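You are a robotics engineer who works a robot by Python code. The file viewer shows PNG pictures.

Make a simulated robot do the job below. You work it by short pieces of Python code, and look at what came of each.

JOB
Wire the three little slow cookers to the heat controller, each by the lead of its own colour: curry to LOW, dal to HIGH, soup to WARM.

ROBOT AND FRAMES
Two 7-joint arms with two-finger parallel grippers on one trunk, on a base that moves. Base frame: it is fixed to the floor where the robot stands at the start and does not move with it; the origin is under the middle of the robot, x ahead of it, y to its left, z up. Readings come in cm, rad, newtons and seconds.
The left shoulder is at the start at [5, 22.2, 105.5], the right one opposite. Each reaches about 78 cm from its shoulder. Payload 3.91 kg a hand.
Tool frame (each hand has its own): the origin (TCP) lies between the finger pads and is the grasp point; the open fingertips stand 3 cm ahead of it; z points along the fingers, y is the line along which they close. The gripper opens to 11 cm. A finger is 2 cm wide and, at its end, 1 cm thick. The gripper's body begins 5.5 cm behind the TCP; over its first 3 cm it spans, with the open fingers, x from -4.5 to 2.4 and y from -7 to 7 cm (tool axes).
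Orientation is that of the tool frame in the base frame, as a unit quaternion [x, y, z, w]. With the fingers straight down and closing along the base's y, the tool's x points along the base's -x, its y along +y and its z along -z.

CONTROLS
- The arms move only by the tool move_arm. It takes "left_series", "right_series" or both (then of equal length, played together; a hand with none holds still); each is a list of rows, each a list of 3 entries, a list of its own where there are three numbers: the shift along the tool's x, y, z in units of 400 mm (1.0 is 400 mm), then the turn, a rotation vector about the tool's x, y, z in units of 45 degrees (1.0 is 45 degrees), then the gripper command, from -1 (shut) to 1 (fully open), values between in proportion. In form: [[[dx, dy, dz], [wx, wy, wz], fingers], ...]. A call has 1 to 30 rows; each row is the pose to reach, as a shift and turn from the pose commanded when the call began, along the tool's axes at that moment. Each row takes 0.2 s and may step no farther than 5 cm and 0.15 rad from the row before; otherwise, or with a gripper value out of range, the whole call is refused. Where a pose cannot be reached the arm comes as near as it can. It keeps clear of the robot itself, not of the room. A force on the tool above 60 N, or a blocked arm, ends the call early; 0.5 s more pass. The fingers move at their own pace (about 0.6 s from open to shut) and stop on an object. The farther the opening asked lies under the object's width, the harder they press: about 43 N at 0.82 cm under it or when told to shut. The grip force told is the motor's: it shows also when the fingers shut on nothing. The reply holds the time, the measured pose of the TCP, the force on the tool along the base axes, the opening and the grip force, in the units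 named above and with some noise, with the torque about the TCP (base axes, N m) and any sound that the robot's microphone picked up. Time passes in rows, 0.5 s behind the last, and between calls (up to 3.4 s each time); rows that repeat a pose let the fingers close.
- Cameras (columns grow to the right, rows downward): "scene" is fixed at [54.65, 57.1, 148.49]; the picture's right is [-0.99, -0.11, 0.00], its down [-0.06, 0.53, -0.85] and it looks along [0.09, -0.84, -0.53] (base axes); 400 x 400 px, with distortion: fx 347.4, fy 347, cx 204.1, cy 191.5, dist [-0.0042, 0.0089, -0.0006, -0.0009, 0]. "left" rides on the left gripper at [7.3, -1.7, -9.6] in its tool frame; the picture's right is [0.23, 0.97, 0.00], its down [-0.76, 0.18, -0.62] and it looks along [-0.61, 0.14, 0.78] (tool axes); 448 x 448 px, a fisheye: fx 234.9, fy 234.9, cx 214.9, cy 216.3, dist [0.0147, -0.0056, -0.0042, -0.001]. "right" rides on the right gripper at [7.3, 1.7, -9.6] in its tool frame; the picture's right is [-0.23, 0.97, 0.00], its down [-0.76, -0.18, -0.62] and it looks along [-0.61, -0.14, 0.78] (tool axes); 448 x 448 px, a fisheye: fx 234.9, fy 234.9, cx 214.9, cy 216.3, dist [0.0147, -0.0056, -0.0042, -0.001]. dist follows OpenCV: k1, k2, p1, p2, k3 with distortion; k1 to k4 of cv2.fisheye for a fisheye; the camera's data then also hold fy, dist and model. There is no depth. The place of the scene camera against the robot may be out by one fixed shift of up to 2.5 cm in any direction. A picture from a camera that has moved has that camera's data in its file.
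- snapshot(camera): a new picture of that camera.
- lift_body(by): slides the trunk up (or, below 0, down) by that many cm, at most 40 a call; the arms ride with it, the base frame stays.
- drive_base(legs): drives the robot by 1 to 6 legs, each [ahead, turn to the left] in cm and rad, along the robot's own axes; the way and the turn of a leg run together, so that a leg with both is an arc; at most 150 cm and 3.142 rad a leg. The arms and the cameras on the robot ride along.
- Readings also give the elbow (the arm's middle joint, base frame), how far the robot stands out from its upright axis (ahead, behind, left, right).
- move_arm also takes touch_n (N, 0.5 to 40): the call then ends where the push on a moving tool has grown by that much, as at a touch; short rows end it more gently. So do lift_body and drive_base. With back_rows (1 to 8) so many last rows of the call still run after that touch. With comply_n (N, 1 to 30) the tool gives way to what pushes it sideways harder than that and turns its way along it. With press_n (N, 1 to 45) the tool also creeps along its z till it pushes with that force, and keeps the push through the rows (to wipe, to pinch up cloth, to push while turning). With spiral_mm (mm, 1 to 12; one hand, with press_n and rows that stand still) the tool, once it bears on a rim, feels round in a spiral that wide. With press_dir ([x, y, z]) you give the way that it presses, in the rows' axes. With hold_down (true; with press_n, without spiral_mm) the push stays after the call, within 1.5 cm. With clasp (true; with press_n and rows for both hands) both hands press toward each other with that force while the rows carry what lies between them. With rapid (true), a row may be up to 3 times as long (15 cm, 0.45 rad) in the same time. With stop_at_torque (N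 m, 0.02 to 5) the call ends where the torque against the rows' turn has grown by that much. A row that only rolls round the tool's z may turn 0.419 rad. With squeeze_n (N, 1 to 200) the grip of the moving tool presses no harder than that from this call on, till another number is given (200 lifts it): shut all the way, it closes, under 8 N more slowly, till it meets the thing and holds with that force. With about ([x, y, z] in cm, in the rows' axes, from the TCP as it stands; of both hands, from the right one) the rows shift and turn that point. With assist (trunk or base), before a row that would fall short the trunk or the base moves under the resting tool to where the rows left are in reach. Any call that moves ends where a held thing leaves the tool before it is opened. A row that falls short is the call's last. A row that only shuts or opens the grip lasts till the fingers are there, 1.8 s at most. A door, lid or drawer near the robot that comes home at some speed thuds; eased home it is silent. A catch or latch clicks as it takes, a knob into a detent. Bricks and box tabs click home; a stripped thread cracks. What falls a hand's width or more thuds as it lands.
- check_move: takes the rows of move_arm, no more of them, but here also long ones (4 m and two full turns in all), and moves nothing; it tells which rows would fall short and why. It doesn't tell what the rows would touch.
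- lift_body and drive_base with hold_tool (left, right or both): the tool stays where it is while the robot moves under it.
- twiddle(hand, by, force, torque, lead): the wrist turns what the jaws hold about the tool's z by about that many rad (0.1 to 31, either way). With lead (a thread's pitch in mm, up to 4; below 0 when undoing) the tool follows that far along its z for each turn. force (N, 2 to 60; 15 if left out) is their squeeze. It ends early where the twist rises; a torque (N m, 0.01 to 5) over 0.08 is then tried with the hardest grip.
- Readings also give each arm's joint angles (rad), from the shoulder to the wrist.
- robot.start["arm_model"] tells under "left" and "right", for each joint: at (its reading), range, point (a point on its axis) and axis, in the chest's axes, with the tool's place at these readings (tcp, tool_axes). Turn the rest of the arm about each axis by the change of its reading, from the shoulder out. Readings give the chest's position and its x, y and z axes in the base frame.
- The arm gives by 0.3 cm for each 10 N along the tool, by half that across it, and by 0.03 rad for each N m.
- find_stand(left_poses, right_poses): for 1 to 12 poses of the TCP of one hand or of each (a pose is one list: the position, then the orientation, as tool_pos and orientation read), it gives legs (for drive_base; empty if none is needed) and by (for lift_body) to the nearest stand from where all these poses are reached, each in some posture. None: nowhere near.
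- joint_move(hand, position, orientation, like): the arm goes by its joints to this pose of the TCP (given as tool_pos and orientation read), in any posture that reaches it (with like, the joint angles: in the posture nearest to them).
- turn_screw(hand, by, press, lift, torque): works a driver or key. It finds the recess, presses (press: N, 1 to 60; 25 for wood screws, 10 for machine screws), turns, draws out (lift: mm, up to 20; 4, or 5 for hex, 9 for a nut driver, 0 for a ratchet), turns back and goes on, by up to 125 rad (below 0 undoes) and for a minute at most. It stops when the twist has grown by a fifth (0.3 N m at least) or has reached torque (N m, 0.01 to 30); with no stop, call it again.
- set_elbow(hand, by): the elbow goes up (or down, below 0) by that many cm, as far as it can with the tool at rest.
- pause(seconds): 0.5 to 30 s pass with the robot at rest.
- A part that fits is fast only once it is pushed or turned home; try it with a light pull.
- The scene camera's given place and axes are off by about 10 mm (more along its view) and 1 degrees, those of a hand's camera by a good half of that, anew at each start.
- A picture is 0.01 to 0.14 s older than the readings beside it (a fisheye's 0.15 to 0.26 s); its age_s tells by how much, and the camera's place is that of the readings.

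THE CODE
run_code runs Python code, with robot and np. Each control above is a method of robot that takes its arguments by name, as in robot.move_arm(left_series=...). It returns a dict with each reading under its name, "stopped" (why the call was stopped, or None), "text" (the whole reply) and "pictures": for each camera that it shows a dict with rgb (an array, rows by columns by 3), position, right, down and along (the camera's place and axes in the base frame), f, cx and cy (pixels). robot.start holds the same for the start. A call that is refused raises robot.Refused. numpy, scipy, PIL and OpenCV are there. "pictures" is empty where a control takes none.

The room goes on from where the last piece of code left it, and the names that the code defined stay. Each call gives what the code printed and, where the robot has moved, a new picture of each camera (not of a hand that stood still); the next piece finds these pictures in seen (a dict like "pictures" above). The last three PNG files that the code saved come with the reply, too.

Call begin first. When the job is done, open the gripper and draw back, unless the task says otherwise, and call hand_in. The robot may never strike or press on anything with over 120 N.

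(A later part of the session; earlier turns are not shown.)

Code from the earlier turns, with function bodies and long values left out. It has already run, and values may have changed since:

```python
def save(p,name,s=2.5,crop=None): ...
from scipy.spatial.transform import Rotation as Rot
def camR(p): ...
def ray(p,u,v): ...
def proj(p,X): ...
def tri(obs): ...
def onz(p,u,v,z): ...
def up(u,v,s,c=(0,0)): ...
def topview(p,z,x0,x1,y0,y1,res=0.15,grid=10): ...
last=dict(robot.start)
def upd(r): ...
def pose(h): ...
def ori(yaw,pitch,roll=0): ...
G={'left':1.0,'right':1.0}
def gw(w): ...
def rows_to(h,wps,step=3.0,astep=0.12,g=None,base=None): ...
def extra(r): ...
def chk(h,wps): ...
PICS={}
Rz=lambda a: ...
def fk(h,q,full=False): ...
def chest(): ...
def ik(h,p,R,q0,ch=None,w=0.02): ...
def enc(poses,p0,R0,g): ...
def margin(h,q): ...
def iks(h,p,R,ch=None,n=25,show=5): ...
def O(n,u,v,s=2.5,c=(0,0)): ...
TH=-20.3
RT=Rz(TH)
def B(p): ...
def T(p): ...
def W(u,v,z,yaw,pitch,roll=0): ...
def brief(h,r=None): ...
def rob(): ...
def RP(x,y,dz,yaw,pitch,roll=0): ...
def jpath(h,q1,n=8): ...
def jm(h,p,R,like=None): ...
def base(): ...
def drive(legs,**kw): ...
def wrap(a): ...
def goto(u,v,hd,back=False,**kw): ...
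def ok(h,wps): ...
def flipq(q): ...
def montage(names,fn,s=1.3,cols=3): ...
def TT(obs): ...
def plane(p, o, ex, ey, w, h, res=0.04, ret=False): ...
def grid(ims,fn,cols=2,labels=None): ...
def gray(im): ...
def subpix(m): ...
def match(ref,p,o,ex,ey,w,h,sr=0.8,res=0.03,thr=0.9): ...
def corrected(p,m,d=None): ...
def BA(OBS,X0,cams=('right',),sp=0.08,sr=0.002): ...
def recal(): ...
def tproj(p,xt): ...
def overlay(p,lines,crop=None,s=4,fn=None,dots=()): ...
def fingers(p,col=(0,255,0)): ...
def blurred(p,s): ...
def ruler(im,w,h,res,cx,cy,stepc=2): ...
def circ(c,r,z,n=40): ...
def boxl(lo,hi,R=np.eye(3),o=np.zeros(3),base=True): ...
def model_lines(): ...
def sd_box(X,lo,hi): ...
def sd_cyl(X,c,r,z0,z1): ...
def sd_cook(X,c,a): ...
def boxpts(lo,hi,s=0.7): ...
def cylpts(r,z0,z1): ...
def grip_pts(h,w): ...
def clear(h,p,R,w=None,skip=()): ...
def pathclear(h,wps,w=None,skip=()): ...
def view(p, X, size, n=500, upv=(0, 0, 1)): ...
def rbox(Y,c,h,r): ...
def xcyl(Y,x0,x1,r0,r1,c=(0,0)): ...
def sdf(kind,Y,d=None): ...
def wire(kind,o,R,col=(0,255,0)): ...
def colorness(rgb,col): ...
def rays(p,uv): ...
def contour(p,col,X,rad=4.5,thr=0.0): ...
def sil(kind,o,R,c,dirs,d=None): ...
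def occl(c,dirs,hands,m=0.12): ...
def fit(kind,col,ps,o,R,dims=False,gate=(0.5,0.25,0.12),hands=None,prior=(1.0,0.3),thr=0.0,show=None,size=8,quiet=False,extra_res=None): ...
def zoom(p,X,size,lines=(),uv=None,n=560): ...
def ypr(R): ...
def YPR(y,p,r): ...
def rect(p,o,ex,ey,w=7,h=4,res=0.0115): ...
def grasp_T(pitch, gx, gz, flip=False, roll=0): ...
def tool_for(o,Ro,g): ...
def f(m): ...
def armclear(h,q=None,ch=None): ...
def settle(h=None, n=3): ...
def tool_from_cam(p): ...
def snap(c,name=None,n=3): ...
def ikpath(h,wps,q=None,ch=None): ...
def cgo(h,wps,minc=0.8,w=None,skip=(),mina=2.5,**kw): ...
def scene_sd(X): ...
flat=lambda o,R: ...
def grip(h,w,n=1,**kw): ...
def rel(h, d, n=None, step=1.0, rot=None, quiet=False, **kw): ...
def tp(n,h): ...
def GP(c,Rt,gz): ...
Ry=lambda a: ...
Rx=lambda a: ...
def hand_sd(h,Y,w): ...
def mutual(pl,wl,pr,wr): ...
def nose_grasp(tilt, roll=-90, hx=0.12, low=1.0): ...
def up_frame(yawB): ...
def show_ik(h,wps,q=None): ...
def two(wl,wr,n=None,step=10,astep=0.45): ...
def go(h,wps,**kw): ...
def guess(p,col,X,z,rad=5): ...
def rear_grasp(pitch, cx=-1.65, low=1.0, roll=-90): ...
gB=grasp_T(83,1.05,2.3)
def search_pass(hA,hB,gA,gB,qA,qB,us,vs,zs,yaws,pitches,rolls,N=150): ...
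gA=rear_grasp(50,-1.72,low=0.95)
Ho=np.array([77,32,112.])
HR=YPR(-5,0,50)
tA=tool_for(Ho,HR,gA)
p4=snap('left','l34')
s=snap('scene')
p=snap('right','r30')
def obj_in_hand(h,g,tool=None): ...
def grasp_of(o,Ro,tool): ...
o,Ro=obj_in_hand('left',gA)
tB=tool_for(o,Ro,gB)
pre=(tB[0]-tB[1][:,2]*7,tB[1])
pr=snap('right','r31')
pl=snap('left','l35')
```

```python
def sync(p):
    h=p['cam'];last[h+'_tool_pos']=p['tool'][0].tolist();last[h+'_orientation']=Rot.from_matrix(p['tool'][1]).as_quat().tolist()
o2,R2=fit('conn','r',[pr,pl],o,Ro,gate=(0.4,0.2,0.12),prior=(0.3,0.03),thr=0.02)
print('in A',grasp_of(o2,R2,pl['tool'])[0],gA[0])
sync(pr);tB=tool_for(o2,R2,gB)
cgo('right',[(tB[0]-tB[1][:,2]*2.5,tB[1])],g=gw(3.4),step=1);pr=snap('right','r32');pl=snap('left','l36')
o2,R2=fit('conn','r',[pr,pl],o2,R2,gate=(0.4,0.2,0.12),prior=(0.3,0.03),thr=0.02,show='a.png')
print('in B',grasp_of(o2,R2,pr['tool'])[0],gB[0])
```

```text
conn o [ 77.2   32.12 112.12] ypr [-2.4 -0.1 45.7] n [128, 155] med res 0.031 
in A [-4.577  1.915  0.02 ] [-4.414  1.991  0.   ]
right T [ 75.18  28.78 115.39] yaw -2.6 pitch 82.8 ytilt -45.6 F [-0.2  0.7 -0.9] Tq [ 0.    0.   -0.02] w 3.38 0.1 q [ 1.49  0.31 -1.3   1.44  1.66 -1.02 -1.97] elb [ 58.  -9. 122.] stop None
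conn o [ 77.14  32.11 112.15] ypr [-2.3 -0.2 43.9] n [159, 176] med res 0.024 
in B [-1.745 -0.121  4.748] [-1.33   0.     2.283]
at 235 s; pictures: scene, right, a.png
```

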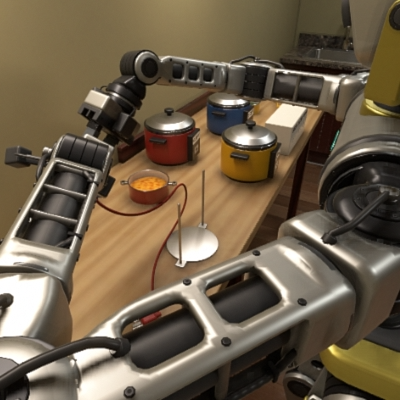

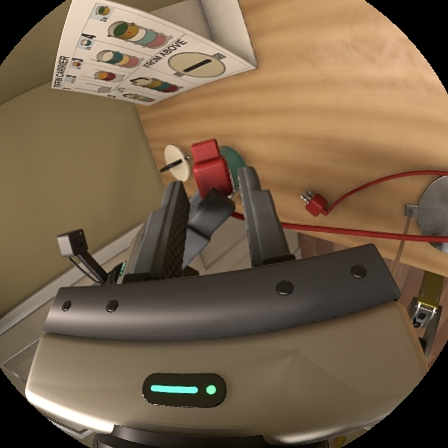

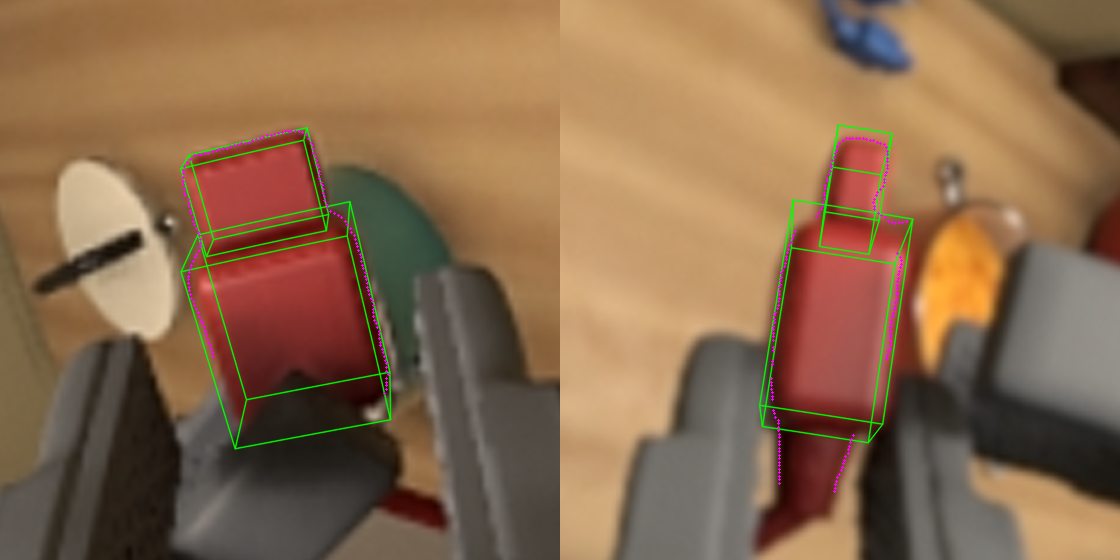

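```python
def held(tool,axis,cen=0.05,ang=0.004):
    t,R=tool;y=T(R[:,1]);t=T(t);oth=[i for i in range(3) if i!=axis]
    return lambda o,Ro: np.repeat([(o+Ro@[-1.4,0,0]-t)@y/cen,Ro[:,oth[0]]@y/ang,Ro[:,oth[1]]@y/ang],25)
o2,R2=fit('conn','r',[pr,pl],o2,YPR(-3,0,50),gate=(0.4,0.2,0.12),prior=(0.3,0.1),thr=0.0,extra_res=held(pl['tool'],2))
sync(pr);tB=tool_for(o2,R2,gB)
print(mutual(pl['tool'],1.6,tB,3.4),mutual(pl['tool'],1.6,tB,2.3)[0])
cgo('right',[(tB[0]-tB[1][:,2]*2.3,tB[1])],step=0.5,quiet=True);pr=snap('right','r33');sync(pr)
cgo('right',[tB],step=0.3,touch_n=3);pr=snap('right','r34');pl=snap('left','l37')
o3,R3=fit('conn','r',[pr,pl],o2,R2,gate=(0.3,0.2,0.12),prior=(0.3,0.1),extra_res=held(pl['tool'],2))
print('in B',grasp_of(o3,R3,pr['tool'])[0],gB[0])
grid([zoom(q,o3-R3[:,0],9,wire('conn',o3,R3),n=640) for q in(pr,pl)],'a.png')
```

```text
conn o [ 77.15  32.08 112.17] ypr [-3.5 -1.3 50.1] n [160, 143] med res 0.033 
[(0.64, 'fing', 'fing'), (1.86, 'body', 'body'), (3.46, 'body', 'motor'), (4.85, 'fing', 'motor')] (0.3, 'fing', 'fing')
right T [ 75.69  30.62 113.45] yaw -1.3 pitch 80.6 ytilt -50.3 F [-0.2 -0.2  0.5] Tq [0.   0.02 0.01] w 3.38 0.0 q [ 1.42  0.3  -1.3   1.44  1.61 -0.91 -1.99] elb [ 58.  -8. 120.] stop None
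conn o [ 77.11  32.17 112.19] ypr [-3.8 -1.  50.1] n [166, 57] med res 0.027 
in B [-1.343 -0.07   2.25 ] [-1.33   0.     2.283]
at 237 s; pictures: scene, right, a.png
```

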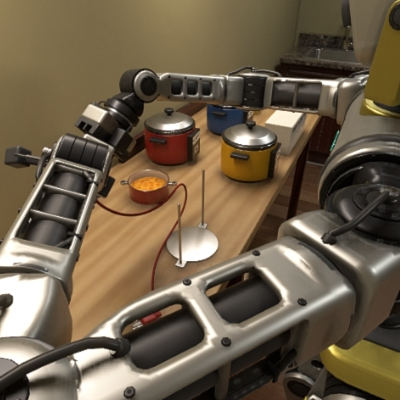

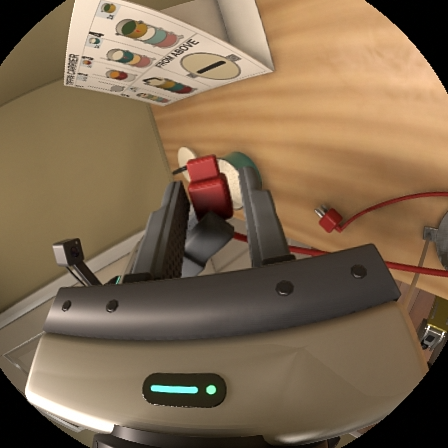

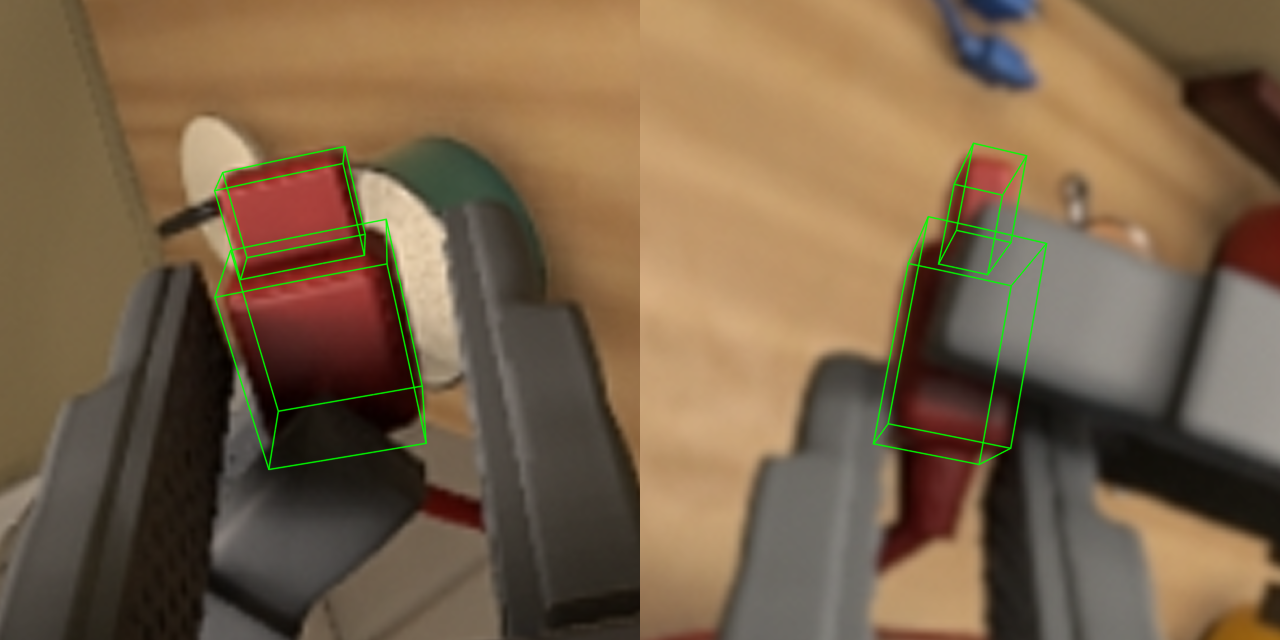

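```python
grip('right',0);brief('right');brief('left')
assert 2.0<last['right_width']<2.5
grip('left',2.8);brief('right')
p,R=pose('left');go('left',[(p-R[:,2]*6,R)],step=1,touch_n=5);settle(n=1);brief('right')
pr=snap('right','r35');pl=snap('left','l38')
o,Ro=obj_in_hand('right',gB,pr['tool'])
o3,R3=fit('conn','r',[pr,pl],o,Ro,gate=(0.4,0.2,0.12),prior=(0.3,0.1),extra_res=held(pr['tool'],1),show='a.png')
g=grasp_of(o3,R3,pr['tool']);print('in B',g[0],gB[0],np.degrees(np.arctan2(-g[1][2,2],g[1][0,2])))
```

```text
right T [ 75.7   30.61 113.49] yaw -1.8 pitch 80.6 ytilt -50.5 F [-0.6  1.1  1.4] Tq [0.08 0.05 0.03] w 2.29 42.8 q [ 1.42  0.3  -1.3   1.45  1.6  -0.91 -1.97] elb [ 58.  -8. 120.] stop None
left T [ 72.68  33.74 113.39] yaw -4.9 pitch 50.1 ytilt 40.1 F [ 1.4 -1.9 -1.4] Tq [-0.    0.03 -0.08] w 1.58 42.9 q [ 1.54  1.06 -1.51  2.1   1.2  -0.73 -1.75] elb [ 45.  68. 123.] stop None
right T [ 75.66  30.38 113.38] yaw -2.0 pitch 80.8 ytilt -50.2 F [-0.9  0.  -0.7] Tq [-0.02 -0.05  0.02] w 2.29 43.0 q [ 1.42  0.3  -1.3   1.45  1.6  -0.91 -1.97] elb [ 58.  -8. 120.] stop None
left T [ 68.98  37.   116.97] yaw -4.9 pitch 50.1 ytilt 40.1 F [-0.5  0.2  0. ] Tq [-0.01  0.01 -0.02] w 2.78 0.1 q [ 1.61  1.23 -1.44  2.23  1.37 -0.79 -1.85] elb [ 41.  70. 124.] stop None
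right T [ 75.65  30.41 113.42] yaw -2.0 pitch 80.8 ytilt -50.2 F [ 0.5 -0.5 -0.2] Tq [-0.02 -0.05  0.03] w 2.29 43.1 q [ 1.42  0.3  -1.3   1.45  1.6  -0.91 -1.97] elb [ 58.  -8. 120.] stop None
conn o [ 77.2   32.05 111.98] ypr [-1.5  0.3 50.2] n [128, 34] med res 0.017 
in B [-1.385  0.106  2.318] [-1.33   0.     2.283] 80.06645593873702
at 242 s; pictures: scene, right, left, a.png
```

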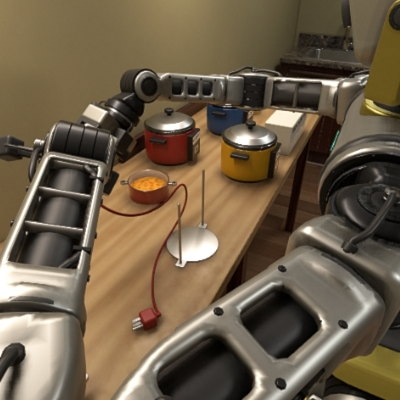

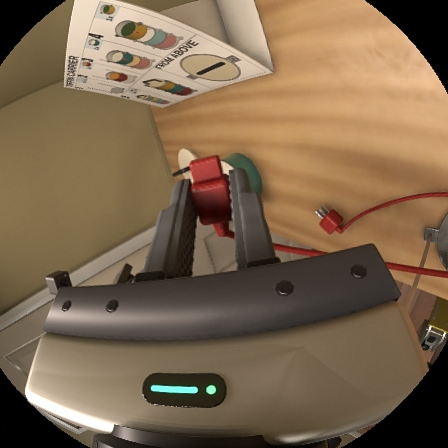

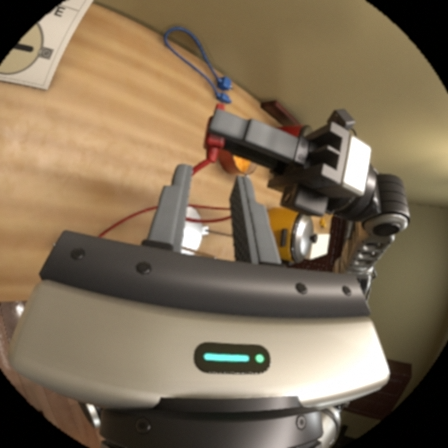

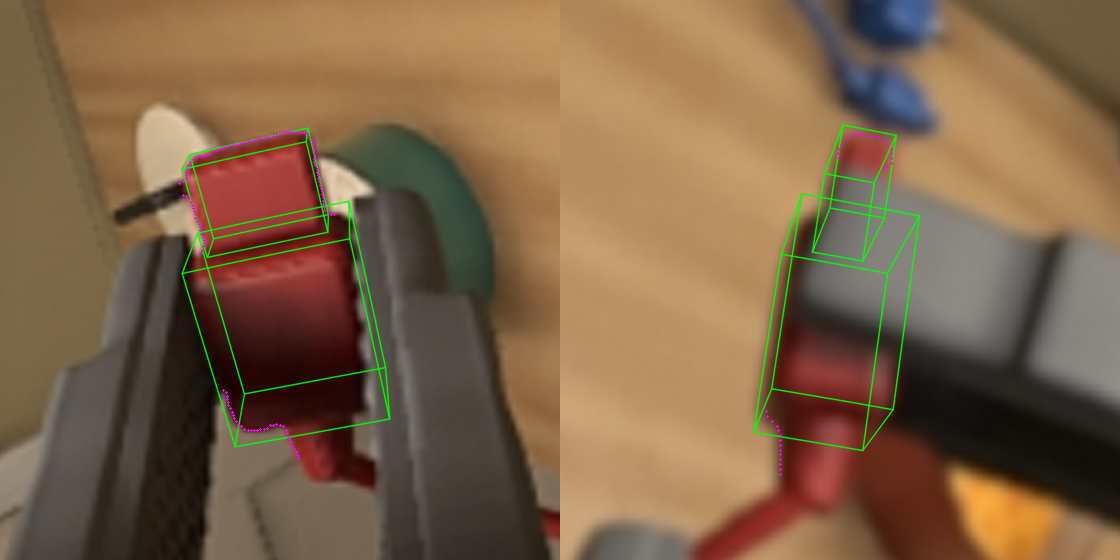

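```python
GB={'red':gB}
def mclear(h,wps):
    oth='left' if h=='right' else 'right';w=(G[h]+1)*5.5;wo=last[oth+'_width']
    return min((mutual(t,w,pose(oth),wo) if h=='left' else mutual(pose(oth),wo,t,w))[0] for t in rows_to(h,wps,2.5,0.25))
print(T(onz(PICS['r35'],331,220,88.4)))
wps=[W(64,42,114,0,55),W(62,42,99,20,65)];print(mclear('left',wps))
cgo('left',wps,g=gw(6));p=snap('left','l39');save(p,'a.png',2)
```

```text
[60.064 36.91  88.4  ]
(5.34, 'fing', 'fing')
left T [62.05 42.08 99.02] yaw 20.0 pitch 64.8 ytilt -0.1 F [-0.3  0.4  0. ] Tq [-0.05 -0.02 -0.06] w 5.98 0.1 q [ 1.44  0.98 -1.76  2.32  0.87 -1.48 -1.37] elb [ 47.  67. 122.] stop None
at 245 s; pictures: scene, left, a.png
```

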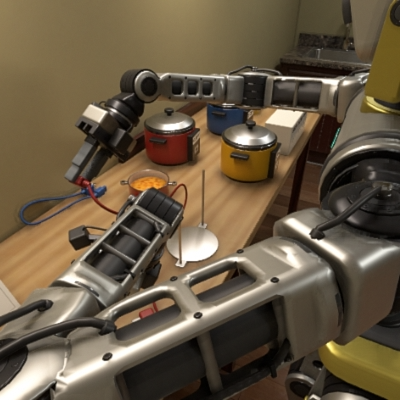

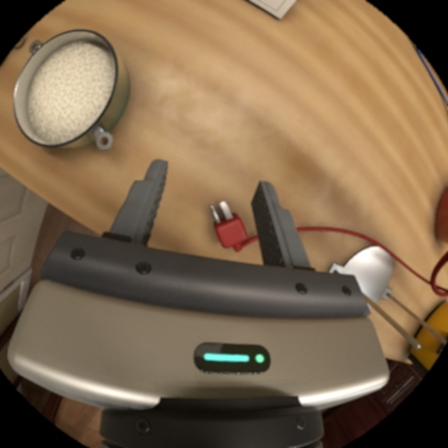

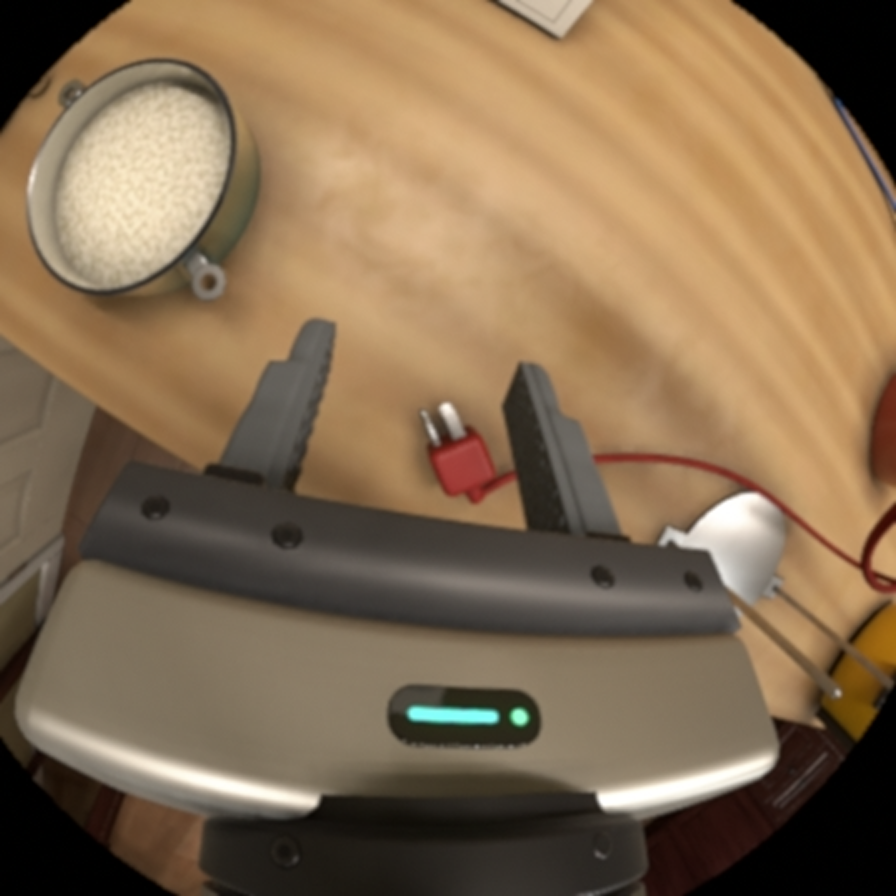

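```python
rp0=T(onz(*O('l39',455,440,2),88.3));print(rp0)
wps=[W(59,37,95,50,60)];print(mclear('left',wps));cgo('left',wps);p=snap('left','l40')
onflat=lambda z:(lambda o,R:np.r_[flat(o,R),np.full(20,(o[2]-z)/0.05)])
rp,Rrp=fit('plug','r',[PICS['l39'],PICS['l40'],PICS['r35']],rp0,YPR(60,0,90),gate=(0.9,0.5,0.25,0.12),show='a.png',thr=0.02,extra_res=onflat(88.3))
gP=rear_grasp(35,-0.35,low=1.05)
tpk=tool_for(rp,Rrp,gP);print(clear('left',*tpk,w=4)[:4]);o=show_ik('left',[(tpk[0]+[0,0,3],tpk[1]),tpk]);c,C=chest();print(T(C@fk('left',o[-1][0],True)[2][[3,5]].T+c[:,None]).T)
```

```text
[60.401 37.853 88.3  ]
(12.65, 'body', 'fing')
left T [58.98 36.81 95.1 ] yaw 50.3 pitch 60.0 ytilt -0.1 F [ 0.4 -0.2 -0.4] Tq [-0.01 -0.04  0.  ] w 5.98 0.0 q [ 1.3   0.58 -1.79  2.19  0.87 -1.85 -0.62] elb [ 54.  58. 117.] stop None
plug o [60.58 38.08 88.33] ypr [55.4  0.  90. ] n [28, 133, 74] med res 0.030 
[(0.28, 'fing', 'table'), (2.28, 'motor', 'table'), (3.47, 'body', 'rods'), (4.0, 'body', 'table')]
left err 0.00 min margin 0.00 arm (6.4, 'rods') end [ 1.36  0.13 -2.24  1.9   0.91 -1.96 -0.18]
[[ 57.689  45.241 116.661]
 [ 49.812  22.497 100.717]]
at 246 s; pictures: scene, left, a.png
```

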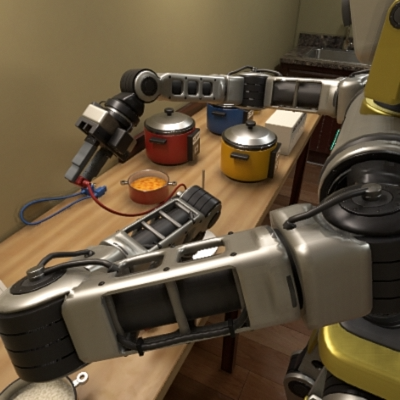

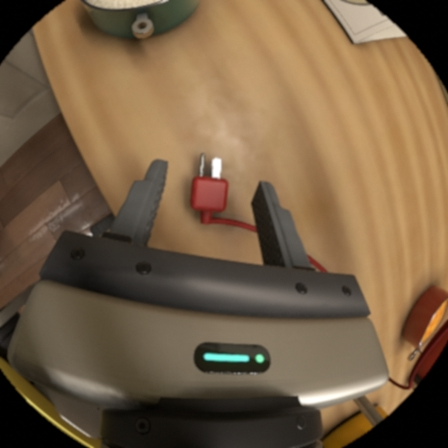

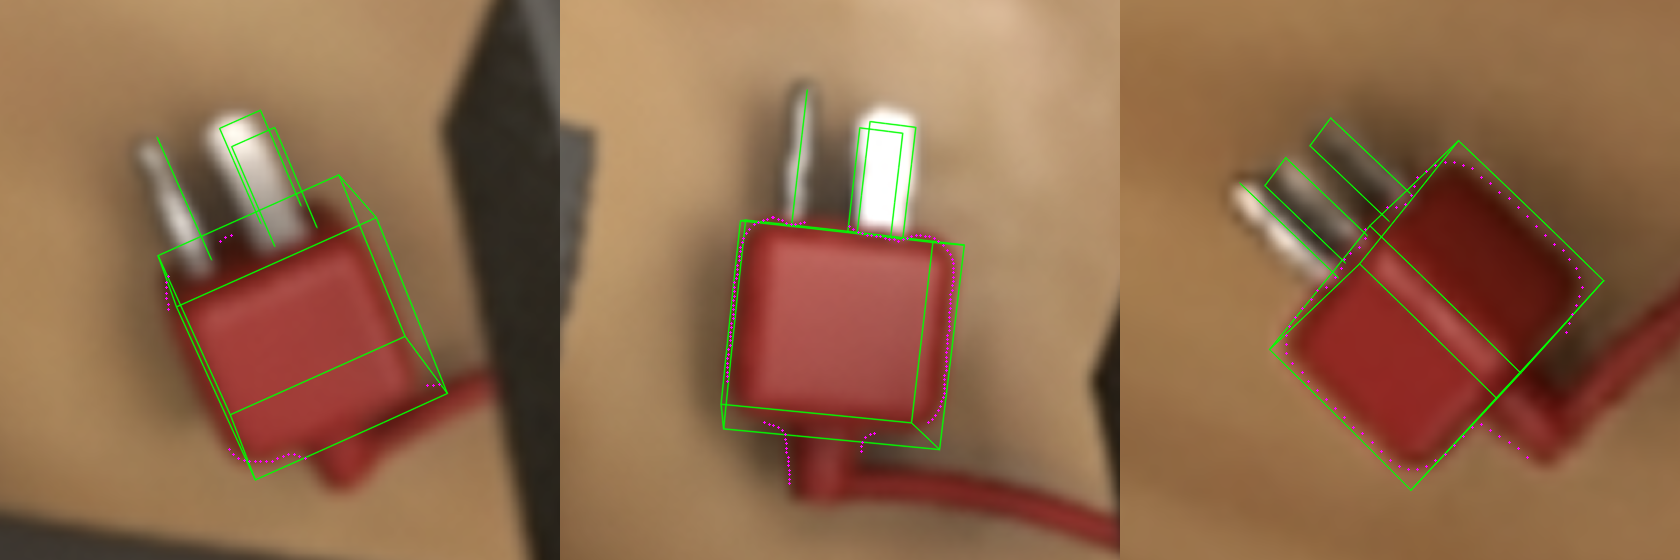

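```python
rel('left',[3,3,3],quiet=True)
drive([[-7,0]],hold_tool='right');brief('right');brief('left')
o=show_ik('left',[(tpk[0]+[0,0,4],tpk[1]),tpk])
```

```text
stop None
robot u,v,hd [17.2 21.2] 0.1 chest [ 16.9  20.7 124. ] out [66.3, 29.3, 46.2, 31.6] [-48.1, 0.1]
right T [ 75.58  30.43 113.6 ] yaw -1.5 pitch 80.6 ytilt -50.3 F [-0.4 -0.   0.1] Tq [-0.05 -0.06  0.  ] w 2.29 42.8 q [ 1.43  0.14 -1.23  1.02  1.74 -0.99 -2.3 ] elb [ 52.  -3. 121.] stop None
left T [54.94 39.99 98.04] yaw 50.3 pitch 60.0 ytilt -0.0 F [-0.3 -0.5 -0.1] Tq [ 0.02 -0.02  0.01] w 5.98 0.1 q [ 1.46  0.7  -1.81  2.18  0.97 -1.76 -0.74] elb [ 46.  60. 121.] stop None
left err 0.00 min margin 0.00 arm (6.6, 'rods') end [ 1.28  0.22 -2.05  1.69  0.71 -1.94 -0.51]
at 250 s; pictures: scene, left
```

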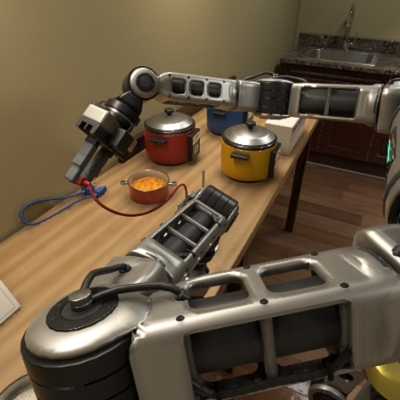

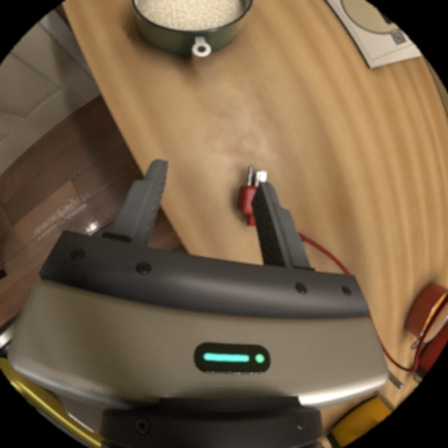

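```python
r=upd(robot.set_elbow(hand='left',by=6));extra(r);brief('left')
tpk=tool_for(rp,YPR(52,0,90),gP)
cgo('left',[(tpk[0]+[0,0,3.5],tpk[1])],g=gw(4.3),step=1.5);p=snap('left','l41')
rp,Rrp=fit('plug','r',[PICS['l41']],rp,Rrp,gate=(0.5,0.25,0.12),show='a.png',thr=0.02,extra_res=onflat(88.3))
```

```text
left T [54.98 39.99 98.02] yaw 50.2 pitch 60.1 ytilt -0.1 F [-0.8 -0.4 -0.5] Tq [-0.   -0.02 -0.01] w 5.98 0.1 q [ 1.71  0.62 -2.07  2.19  1.09 -1.58 -0.63] elb [ 47.  59. 126.] stop None
left T [58.6  35.41 93.17] yaw 52.0 pitch 34.8 ytilt 0.2 F [-0.3 -0.   1.4] Tq [ 0.   -0.01  0.01] w 4.27 0.2 q [ 1.52  0.17 -2.21  1.83  0.92 -1.86 -0.4 ] elb [ 51.  47. 121.] stop None
plug o [60.58 38.23 88.29] ypr [52.3 -0.  90. ] n [140] med res 0.018
at 252 s; pictures: scene, left, a.png
```

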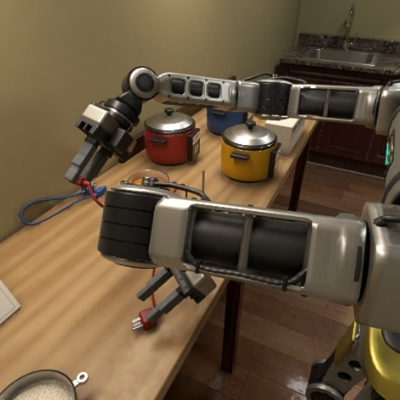

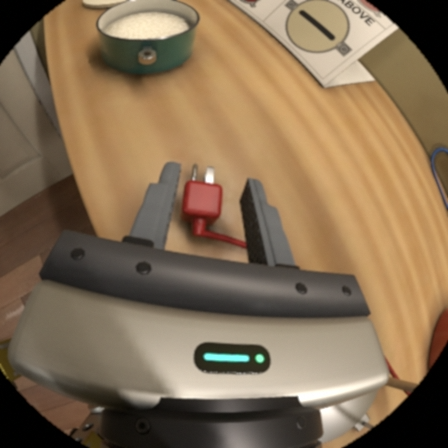

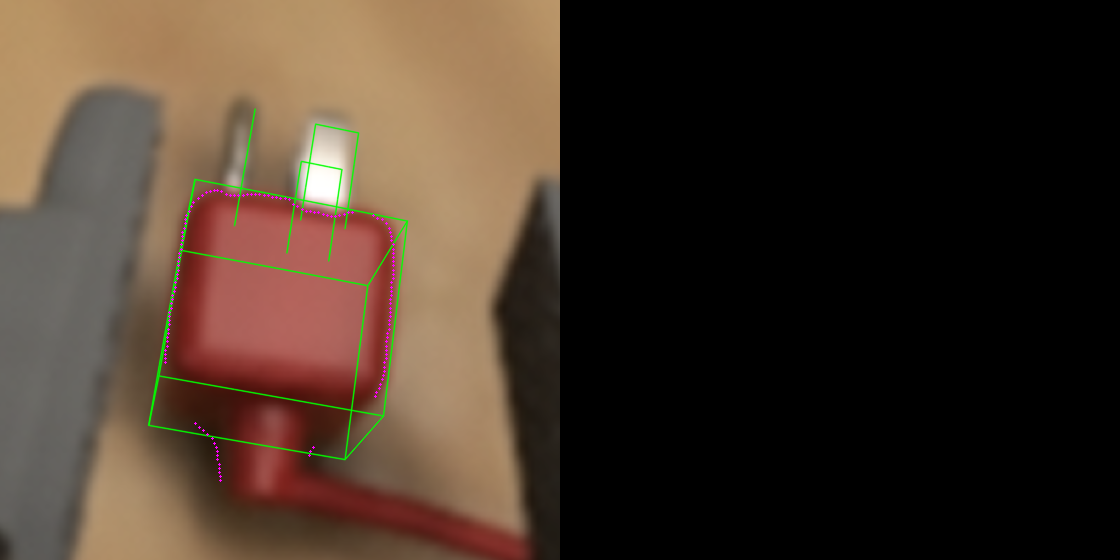

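```python
sync(p);tpk=tool_for(np.array([60.58,38.18,88.3]),YPR(54,0,90),gP)
cgo('left',[tpk],minc=0.1,step=0.5,touch_n=3);p1=snap('left','l42')
grip('left',0);brief('left');p2=snap('left','l43')
assert 2.8<last['left_width']<3.1
rel('left',[0,0,3],step=0.6);p3=snap('left','l44')
grid([overlay(q,[],(140,90,290,240),3) for q in(p1,p2,p3)],'a.png',3)
```

```text
clear [(0.25, 'fing', 'table'), (2.26, 'motor', 'table'), (3.83, 'body', 'rods')]
left T [58.5  35.46 89.73] yaw 53.8 pitch 35.3 ytilt -0.2 F [-0.1  0.4  0.2] Tq [0.02 0.01 0.01] w 4.27 0.0 q [ 1.43  0.13 -2.25  1.72  0.88 -1.8  -0.38] elb [ 51.  46. 119.] stop None
left T [58.51 35.47 89.72] yaw 53.8 pitch 35.3 ytilt -0.2 F [-1.1  0.2 -0.7] Tq [ 0.05 -0.01  0.  ] w 2.91 42.9 q [ 1.43  0.13 -2.25  1.72  0.88 -1.8  -0.38] elb [ 51.  46. 119.] stop None
left T [58.77 35.57 92.67] yaw 53.6 pitch 35.3 ytilt -0.2 F [ 0.5 -0.5 -0.2] Tq [0.01 0.01 0.  ] w 2.91 43.1 q [ 1.49  0.16 -2.21  1.79  0.92 -1.84 -0.4 ] elb [ 51.  46. 120.] stop None
at 256 s; pictures: scene, left, a.png
```

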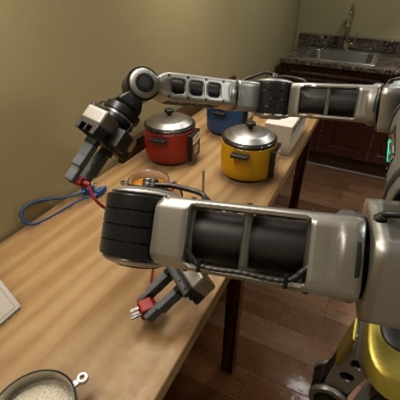

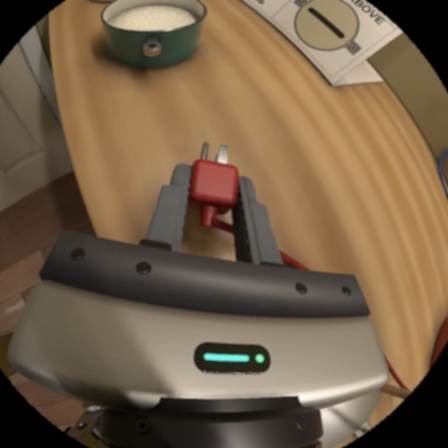

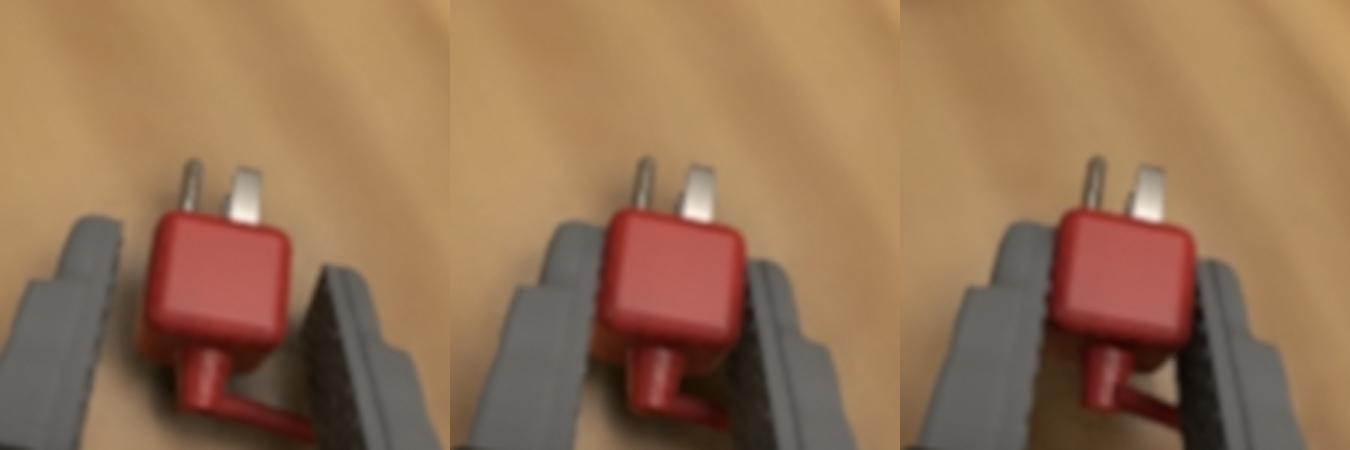

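```python
def go2(wl,wr,step=2.5,astep=0.1,minc=1.5,minm=4,**kw):
    for h,w in(('left',wl),('right',wr)):
        c=pathclear(h,w);a=min(o[2] for o in ikpath(h,w))
        if c[0][0]<minc or a[0]<2.5: raise RuntimeError('too close %s %s %s'%(h,c,a))
    L=[];R_=[];bl,br=pose('left'),pose('right')
    for a,b in zip(wl,wr):
        n=max(len(rows_to('left',[a],step,astep,base=bl)),len(rows_to('right',[b],step,astep,base=br)))
        for s0,s1,out in((bl,a,L),(br,b,R_)):
            rv=Rot.from_matrix(s0[1].T@s1[1]).as_rotvec()
            out+=[(s0[0]+(s1[0]-s0[0])*i/n,s0[1]@Rot.from_rotvec(rv*i/n).as_matrix()) for i in range(1,n+1)]
        bl,br=a,b
    m=min(mutual(a,last['left_width'],b,last['right_width'])[0] for a,b in list(zip(L,R_))[::2])
    if m[0]<minm: raise RuntimeError('hands too close %s'%(m,))
    k=max(1,int(np.ceil(len(L)/12)));idx=sorted(set(list(range(k-1,len(L),k))+[len(L)-1]))
    t=robot.check_move(left_series=enc([L[i] for i in idx],*pose('left'),G['left']),right_series=enc([R_[i] for i in idx],*pose('right'),G['right']))['text']
    if 'every row is in reach' not in t: raise RuntimeError(t)
    bl,br=pose('left'),pose('right')
    while L:
        r=upd(robot.move_arm(left_series=enc(L[:25],*bl,G['left']),right_series=enc(R_[:25],*br,G['right']),**kw));extra(r)
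        if r['stopped']: brief('left');brief('right');raise RuntimeError(r['stopped'])
        bl,br=L[:25][-1],R_[:25][-1];L,R_=L[25:],R_[25:]
    brief('left');brief('right')
pr_=pose('right')
go2([W(66,41,101,25,35),W(75,46,118,0,25)],[(pr_[0]+B([2,-3,4]),pr_[1]),W(77,18,127,25,30)],step=2)
s=snap('scene');save(s,'a.png',2)
```

```text
left T [ 74.81  45.93 118.2 ] yaw 0.5 pitch 25.2 ytilt -0.0 F [-0.5 -0.1  0. ] Tq [-0.04  0.03  0.01] w 2.91 42.6 q [ 2.08  0.96 -2.13  1.96  0.6  -0.88 -1.64] elb [ 38.  67. 132.] stop None
right T [ 76.99  17.87 126.9 ] yaw 24.8 pitch 30.0 ytilt -0.0 F [-0.3  0.4 -0.7] Tq [ 0.04 -0.01  0.  ] w 2.29 43.5 q [ 1.79  0.5  -1.46  1.6   1.03 -0.99 -2.28] elb [ 48. -14. 130.] stop None
at 261 s; pictures: scene, right, left, a.png
```

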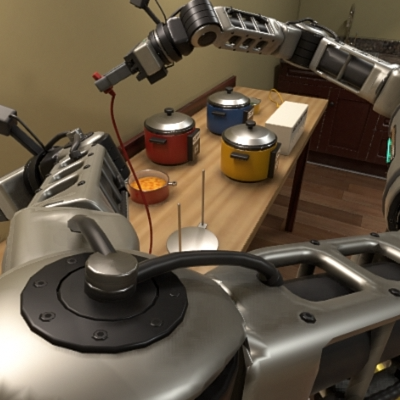

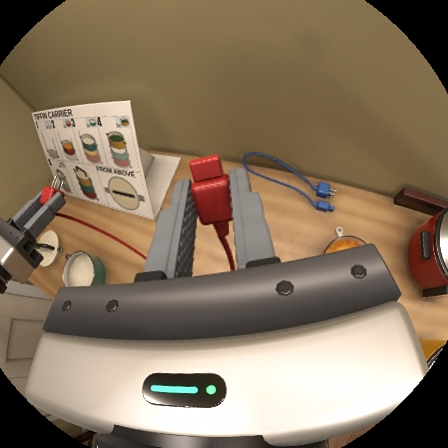

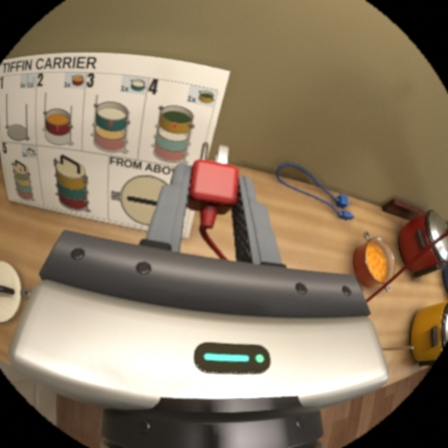

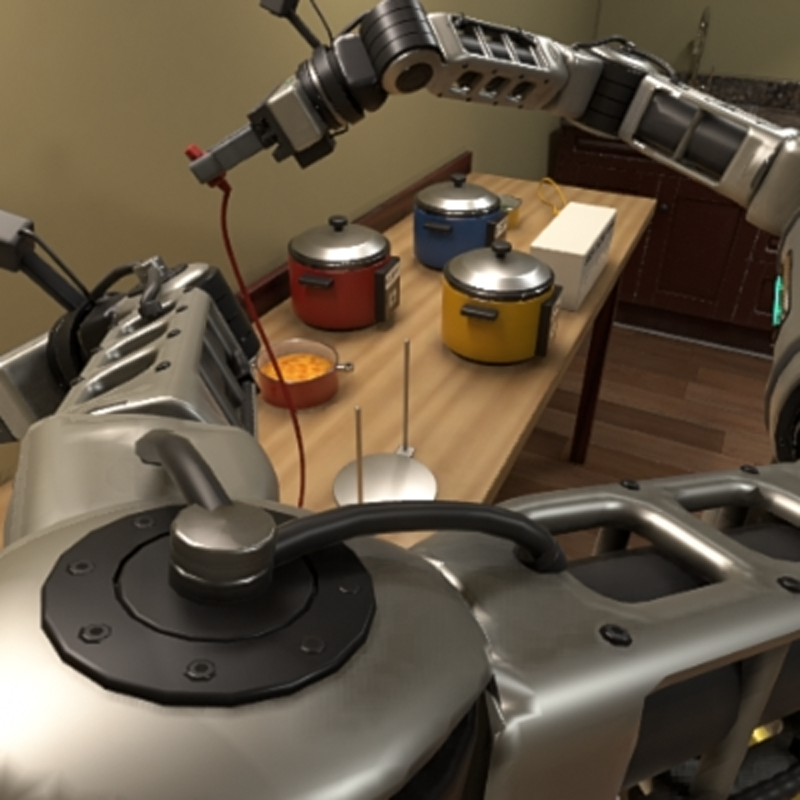

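```python
r=upd(robot.set_elbow(hand='left',by=-12));extra(r)
go2([W(73,43,146,-5,5)],[W(74,-4,146,10,10)],step=2)
s=snap('scene');save(s,'a.png',2)
```

```text
left T [ 73.    43.04 145.78] yaw -4.5 pitch 4.8 ytilt 0.1 F [ 0.4  0.5 -0.7] Tq [-0.02 -0.04 -0.02] w 2.91 43.4 q [ 1.77  0.82 -0.99  1.78  0.76 -1.22 -2.33] elb [ 43.  64. 129.] stop None
right T [ 74.2   -3.77 146.06] yaw 10.5 pitch 9.9 ytilt -0.1 F [-0.9  0.2  0. ] Tq [-0.01  0.04  0.03] w 2.29 42.8 q [ 2.    0.93 -1.27  1.65  1.1  -1.02 -2.46] elb [ 39. -24. 132.] stop None
at 267 s; pictures: scene, right, left, a.png
```

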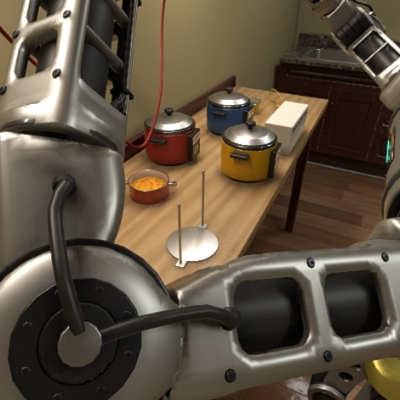

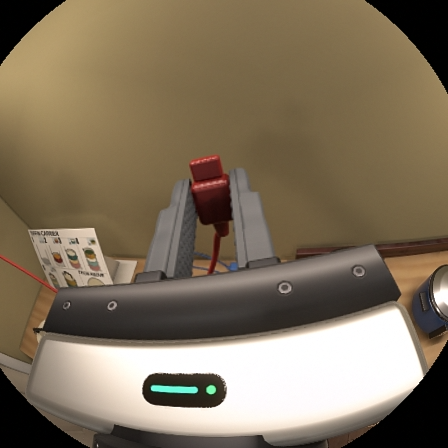

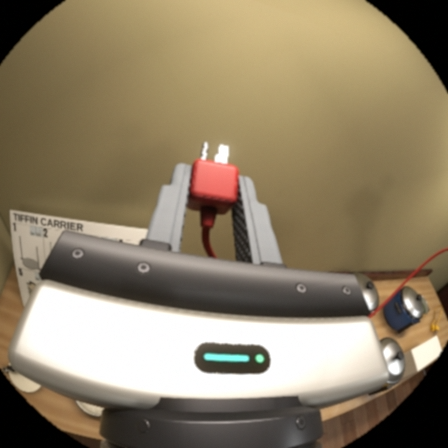

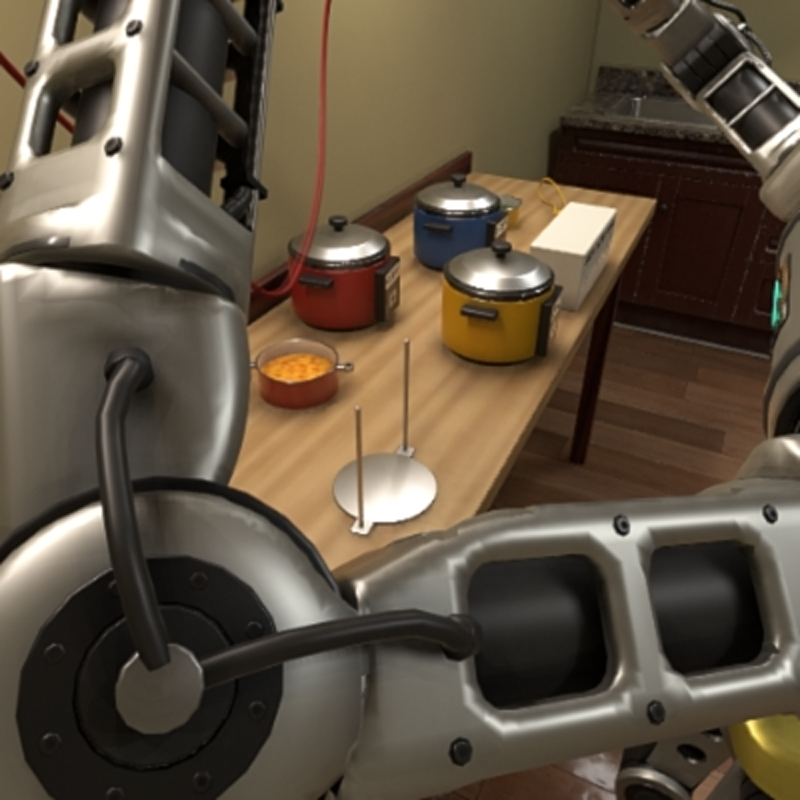

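```python
o_,d_=ray(s,*up(272,295,2));o_,d_=T(o_),T(d_)
for v in(25,20,15): print(o_+d_*(v-o_[1])/d_[1])
SOCK={'HIGH':np.array([53.79,-50.01,91.92]),'LOW':np.array([53.78,-58.55,91.87]),'WARM':np.array([53.75,-67.06,91.83])}
im=plane(PICS['r9'],SOCK['LOW'],[0,-1,0],[0,0,1],4,4,0.008);im2=plane(PICS['r14'],SOCK['HIGH'],[0,-1,0],[0,0,1],4,4,0.008);im3=plane(PICS['r10'],SOCK['WARM'],[0,-1,0],[0,0,1],4,4,0.008)
grid([ruler(i,4,4,0.008,0,0,0.5) for i in(im2,im,im3)],'a.png',3)
def chest_at(u,v,z,hd=0): return B([u,v,z]),Rz(hd+TH)
t=tool_for(SOCK['LOW'],np.eye(3),gP)
for u,v,z in [(0,-68,124),(-5,-68,115),(0,-60,120),(-5,-55,120),(0,-50,120),(0,-75,115)]:
    ch=chest_at(u,v,z);q,e=ik('left',*t,np.array([1.2,0.7,-1.6,1.8,-0.4,-1.0,0.2]),ch,w=0.05);print(u,v,z,q.round(2),'%.2f'%e,armclear('left',q,ch))
print(clear('left',*t,w=2.9)[:4])
```

```text
[ 67.785  25.    117.537]
[ 71.679  20.    114.538]
[ 75.574  15.    111.539]
0 -68 124 [ 1.07  0.72 -2.03  1.59 -1.34 -0.89  1.03] 0.00 (12.2, 'table')
-5 -68 115 [ 1.13  0.81 -1.77  1.69 -1.21 -0.6   0.91] 0.00 (12.2, 'table')
0 -60 120 [ 1.01  0.61 -1.83  1.69 -1.1  -0.81  0.68] 0.00 (12.2, 'table')
-5 -55 120 [ 1.04  0.4  -1.8   1.44 -1.05 -0.74  0.72] 0.00 (12.2, 'table')
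0 -50 120 [ 0.98  0.31 -1.8   1.53 -0.94 -0.86  0.51] 0.00 (12.2, 'table')
0 -75 115 [ 1.19  1.06 -1.92  1.85 -1.41 -0.67  1.09] 0.00 (12.2, 'table')
[(0.37, 'fing', 'box'), (1.85, 'fing', 'table'), (3.58, 'cam', 'table'), (4.03, 'body', 'table')]
at 267 s; pictures: a.png
```

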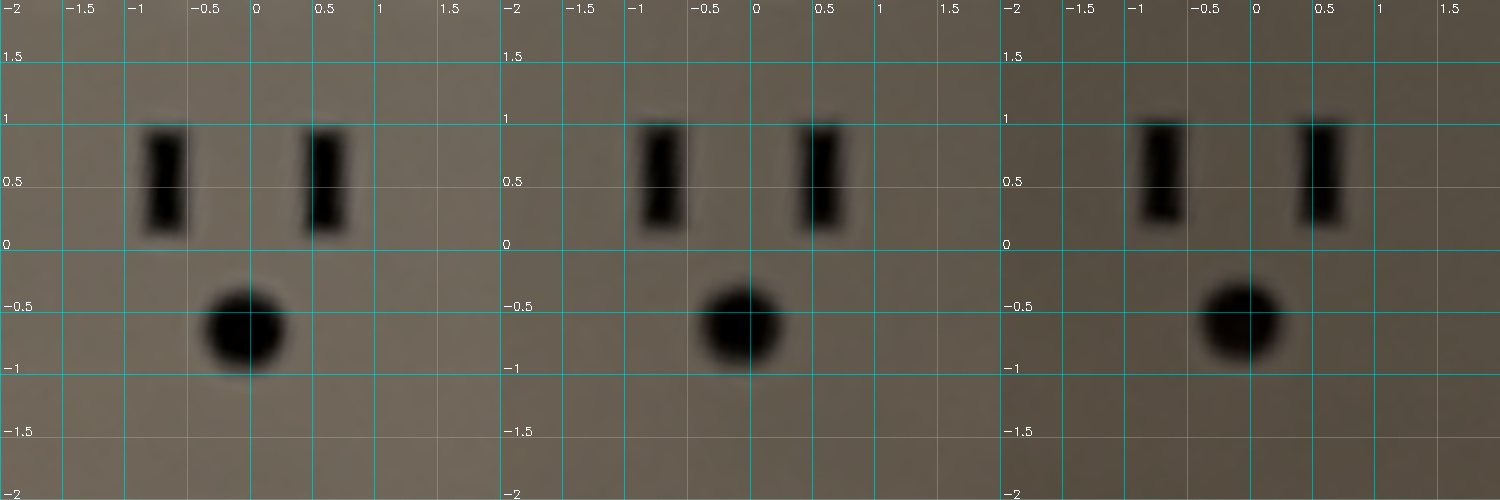

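```python
SOCK={'HIGH':np.array([53.79,-49.96,92.05]),'LOW':np.array([53.78,-58.48,92.04]),'WARM':np.array([53.75,-66.98,92.03])}
drive([[-19,0]]);s1=snap('scene')
goto(-2,-50,0);brief('left');brief('right');s2=snap('scene')
grid([overlay(q,[],(0,0,400,400),1.5) for q in(s1,s2)],'a.png')
```

```text
stop None
robot u,v,hd [-2.4 20.8] 0.2 chest [ -2.1  20.7 123.8] out [60.6, 29.3, 50.2, 51.8] [-48.0, 0.2]
legs -89.94049644352886 70.77299119435762 89.66276215662037
stop None
robot u,v,hd [ -0.2 -50.3] 1.3 chest [ -0.1 -50.8 123.8] out [60.6, 29.3, 50.2, 51.8] [-48.0, 0.2]
left T [ 55.53 -27.26 145.76] yaw -3.6 pitch 4.9 ytilt 0.1 F [-0.   0.3 -0.4] Tq [-0.01  0.02  0.02] w 2.92 43.3 q [ 1.77  0.82 -0.99  1.78  0.76 -1.22 -2.33] elb [ 25.  -7. 129.] stop None
right T [ 57.57 -74.13 145.94] yaw 11.6 pitch 9.9 ytilt -0.1 F [ 0.   0.  -0.4] Tq [0.01 0.01 0.  ] w 2.29 42.9 q [ 2.    0.93 -1.27  1.65  1.09 -1.02 -2.46] elb [ 23. -95. 133.] stop None
at 281 s; pictures: scene, right, left, a.png
```

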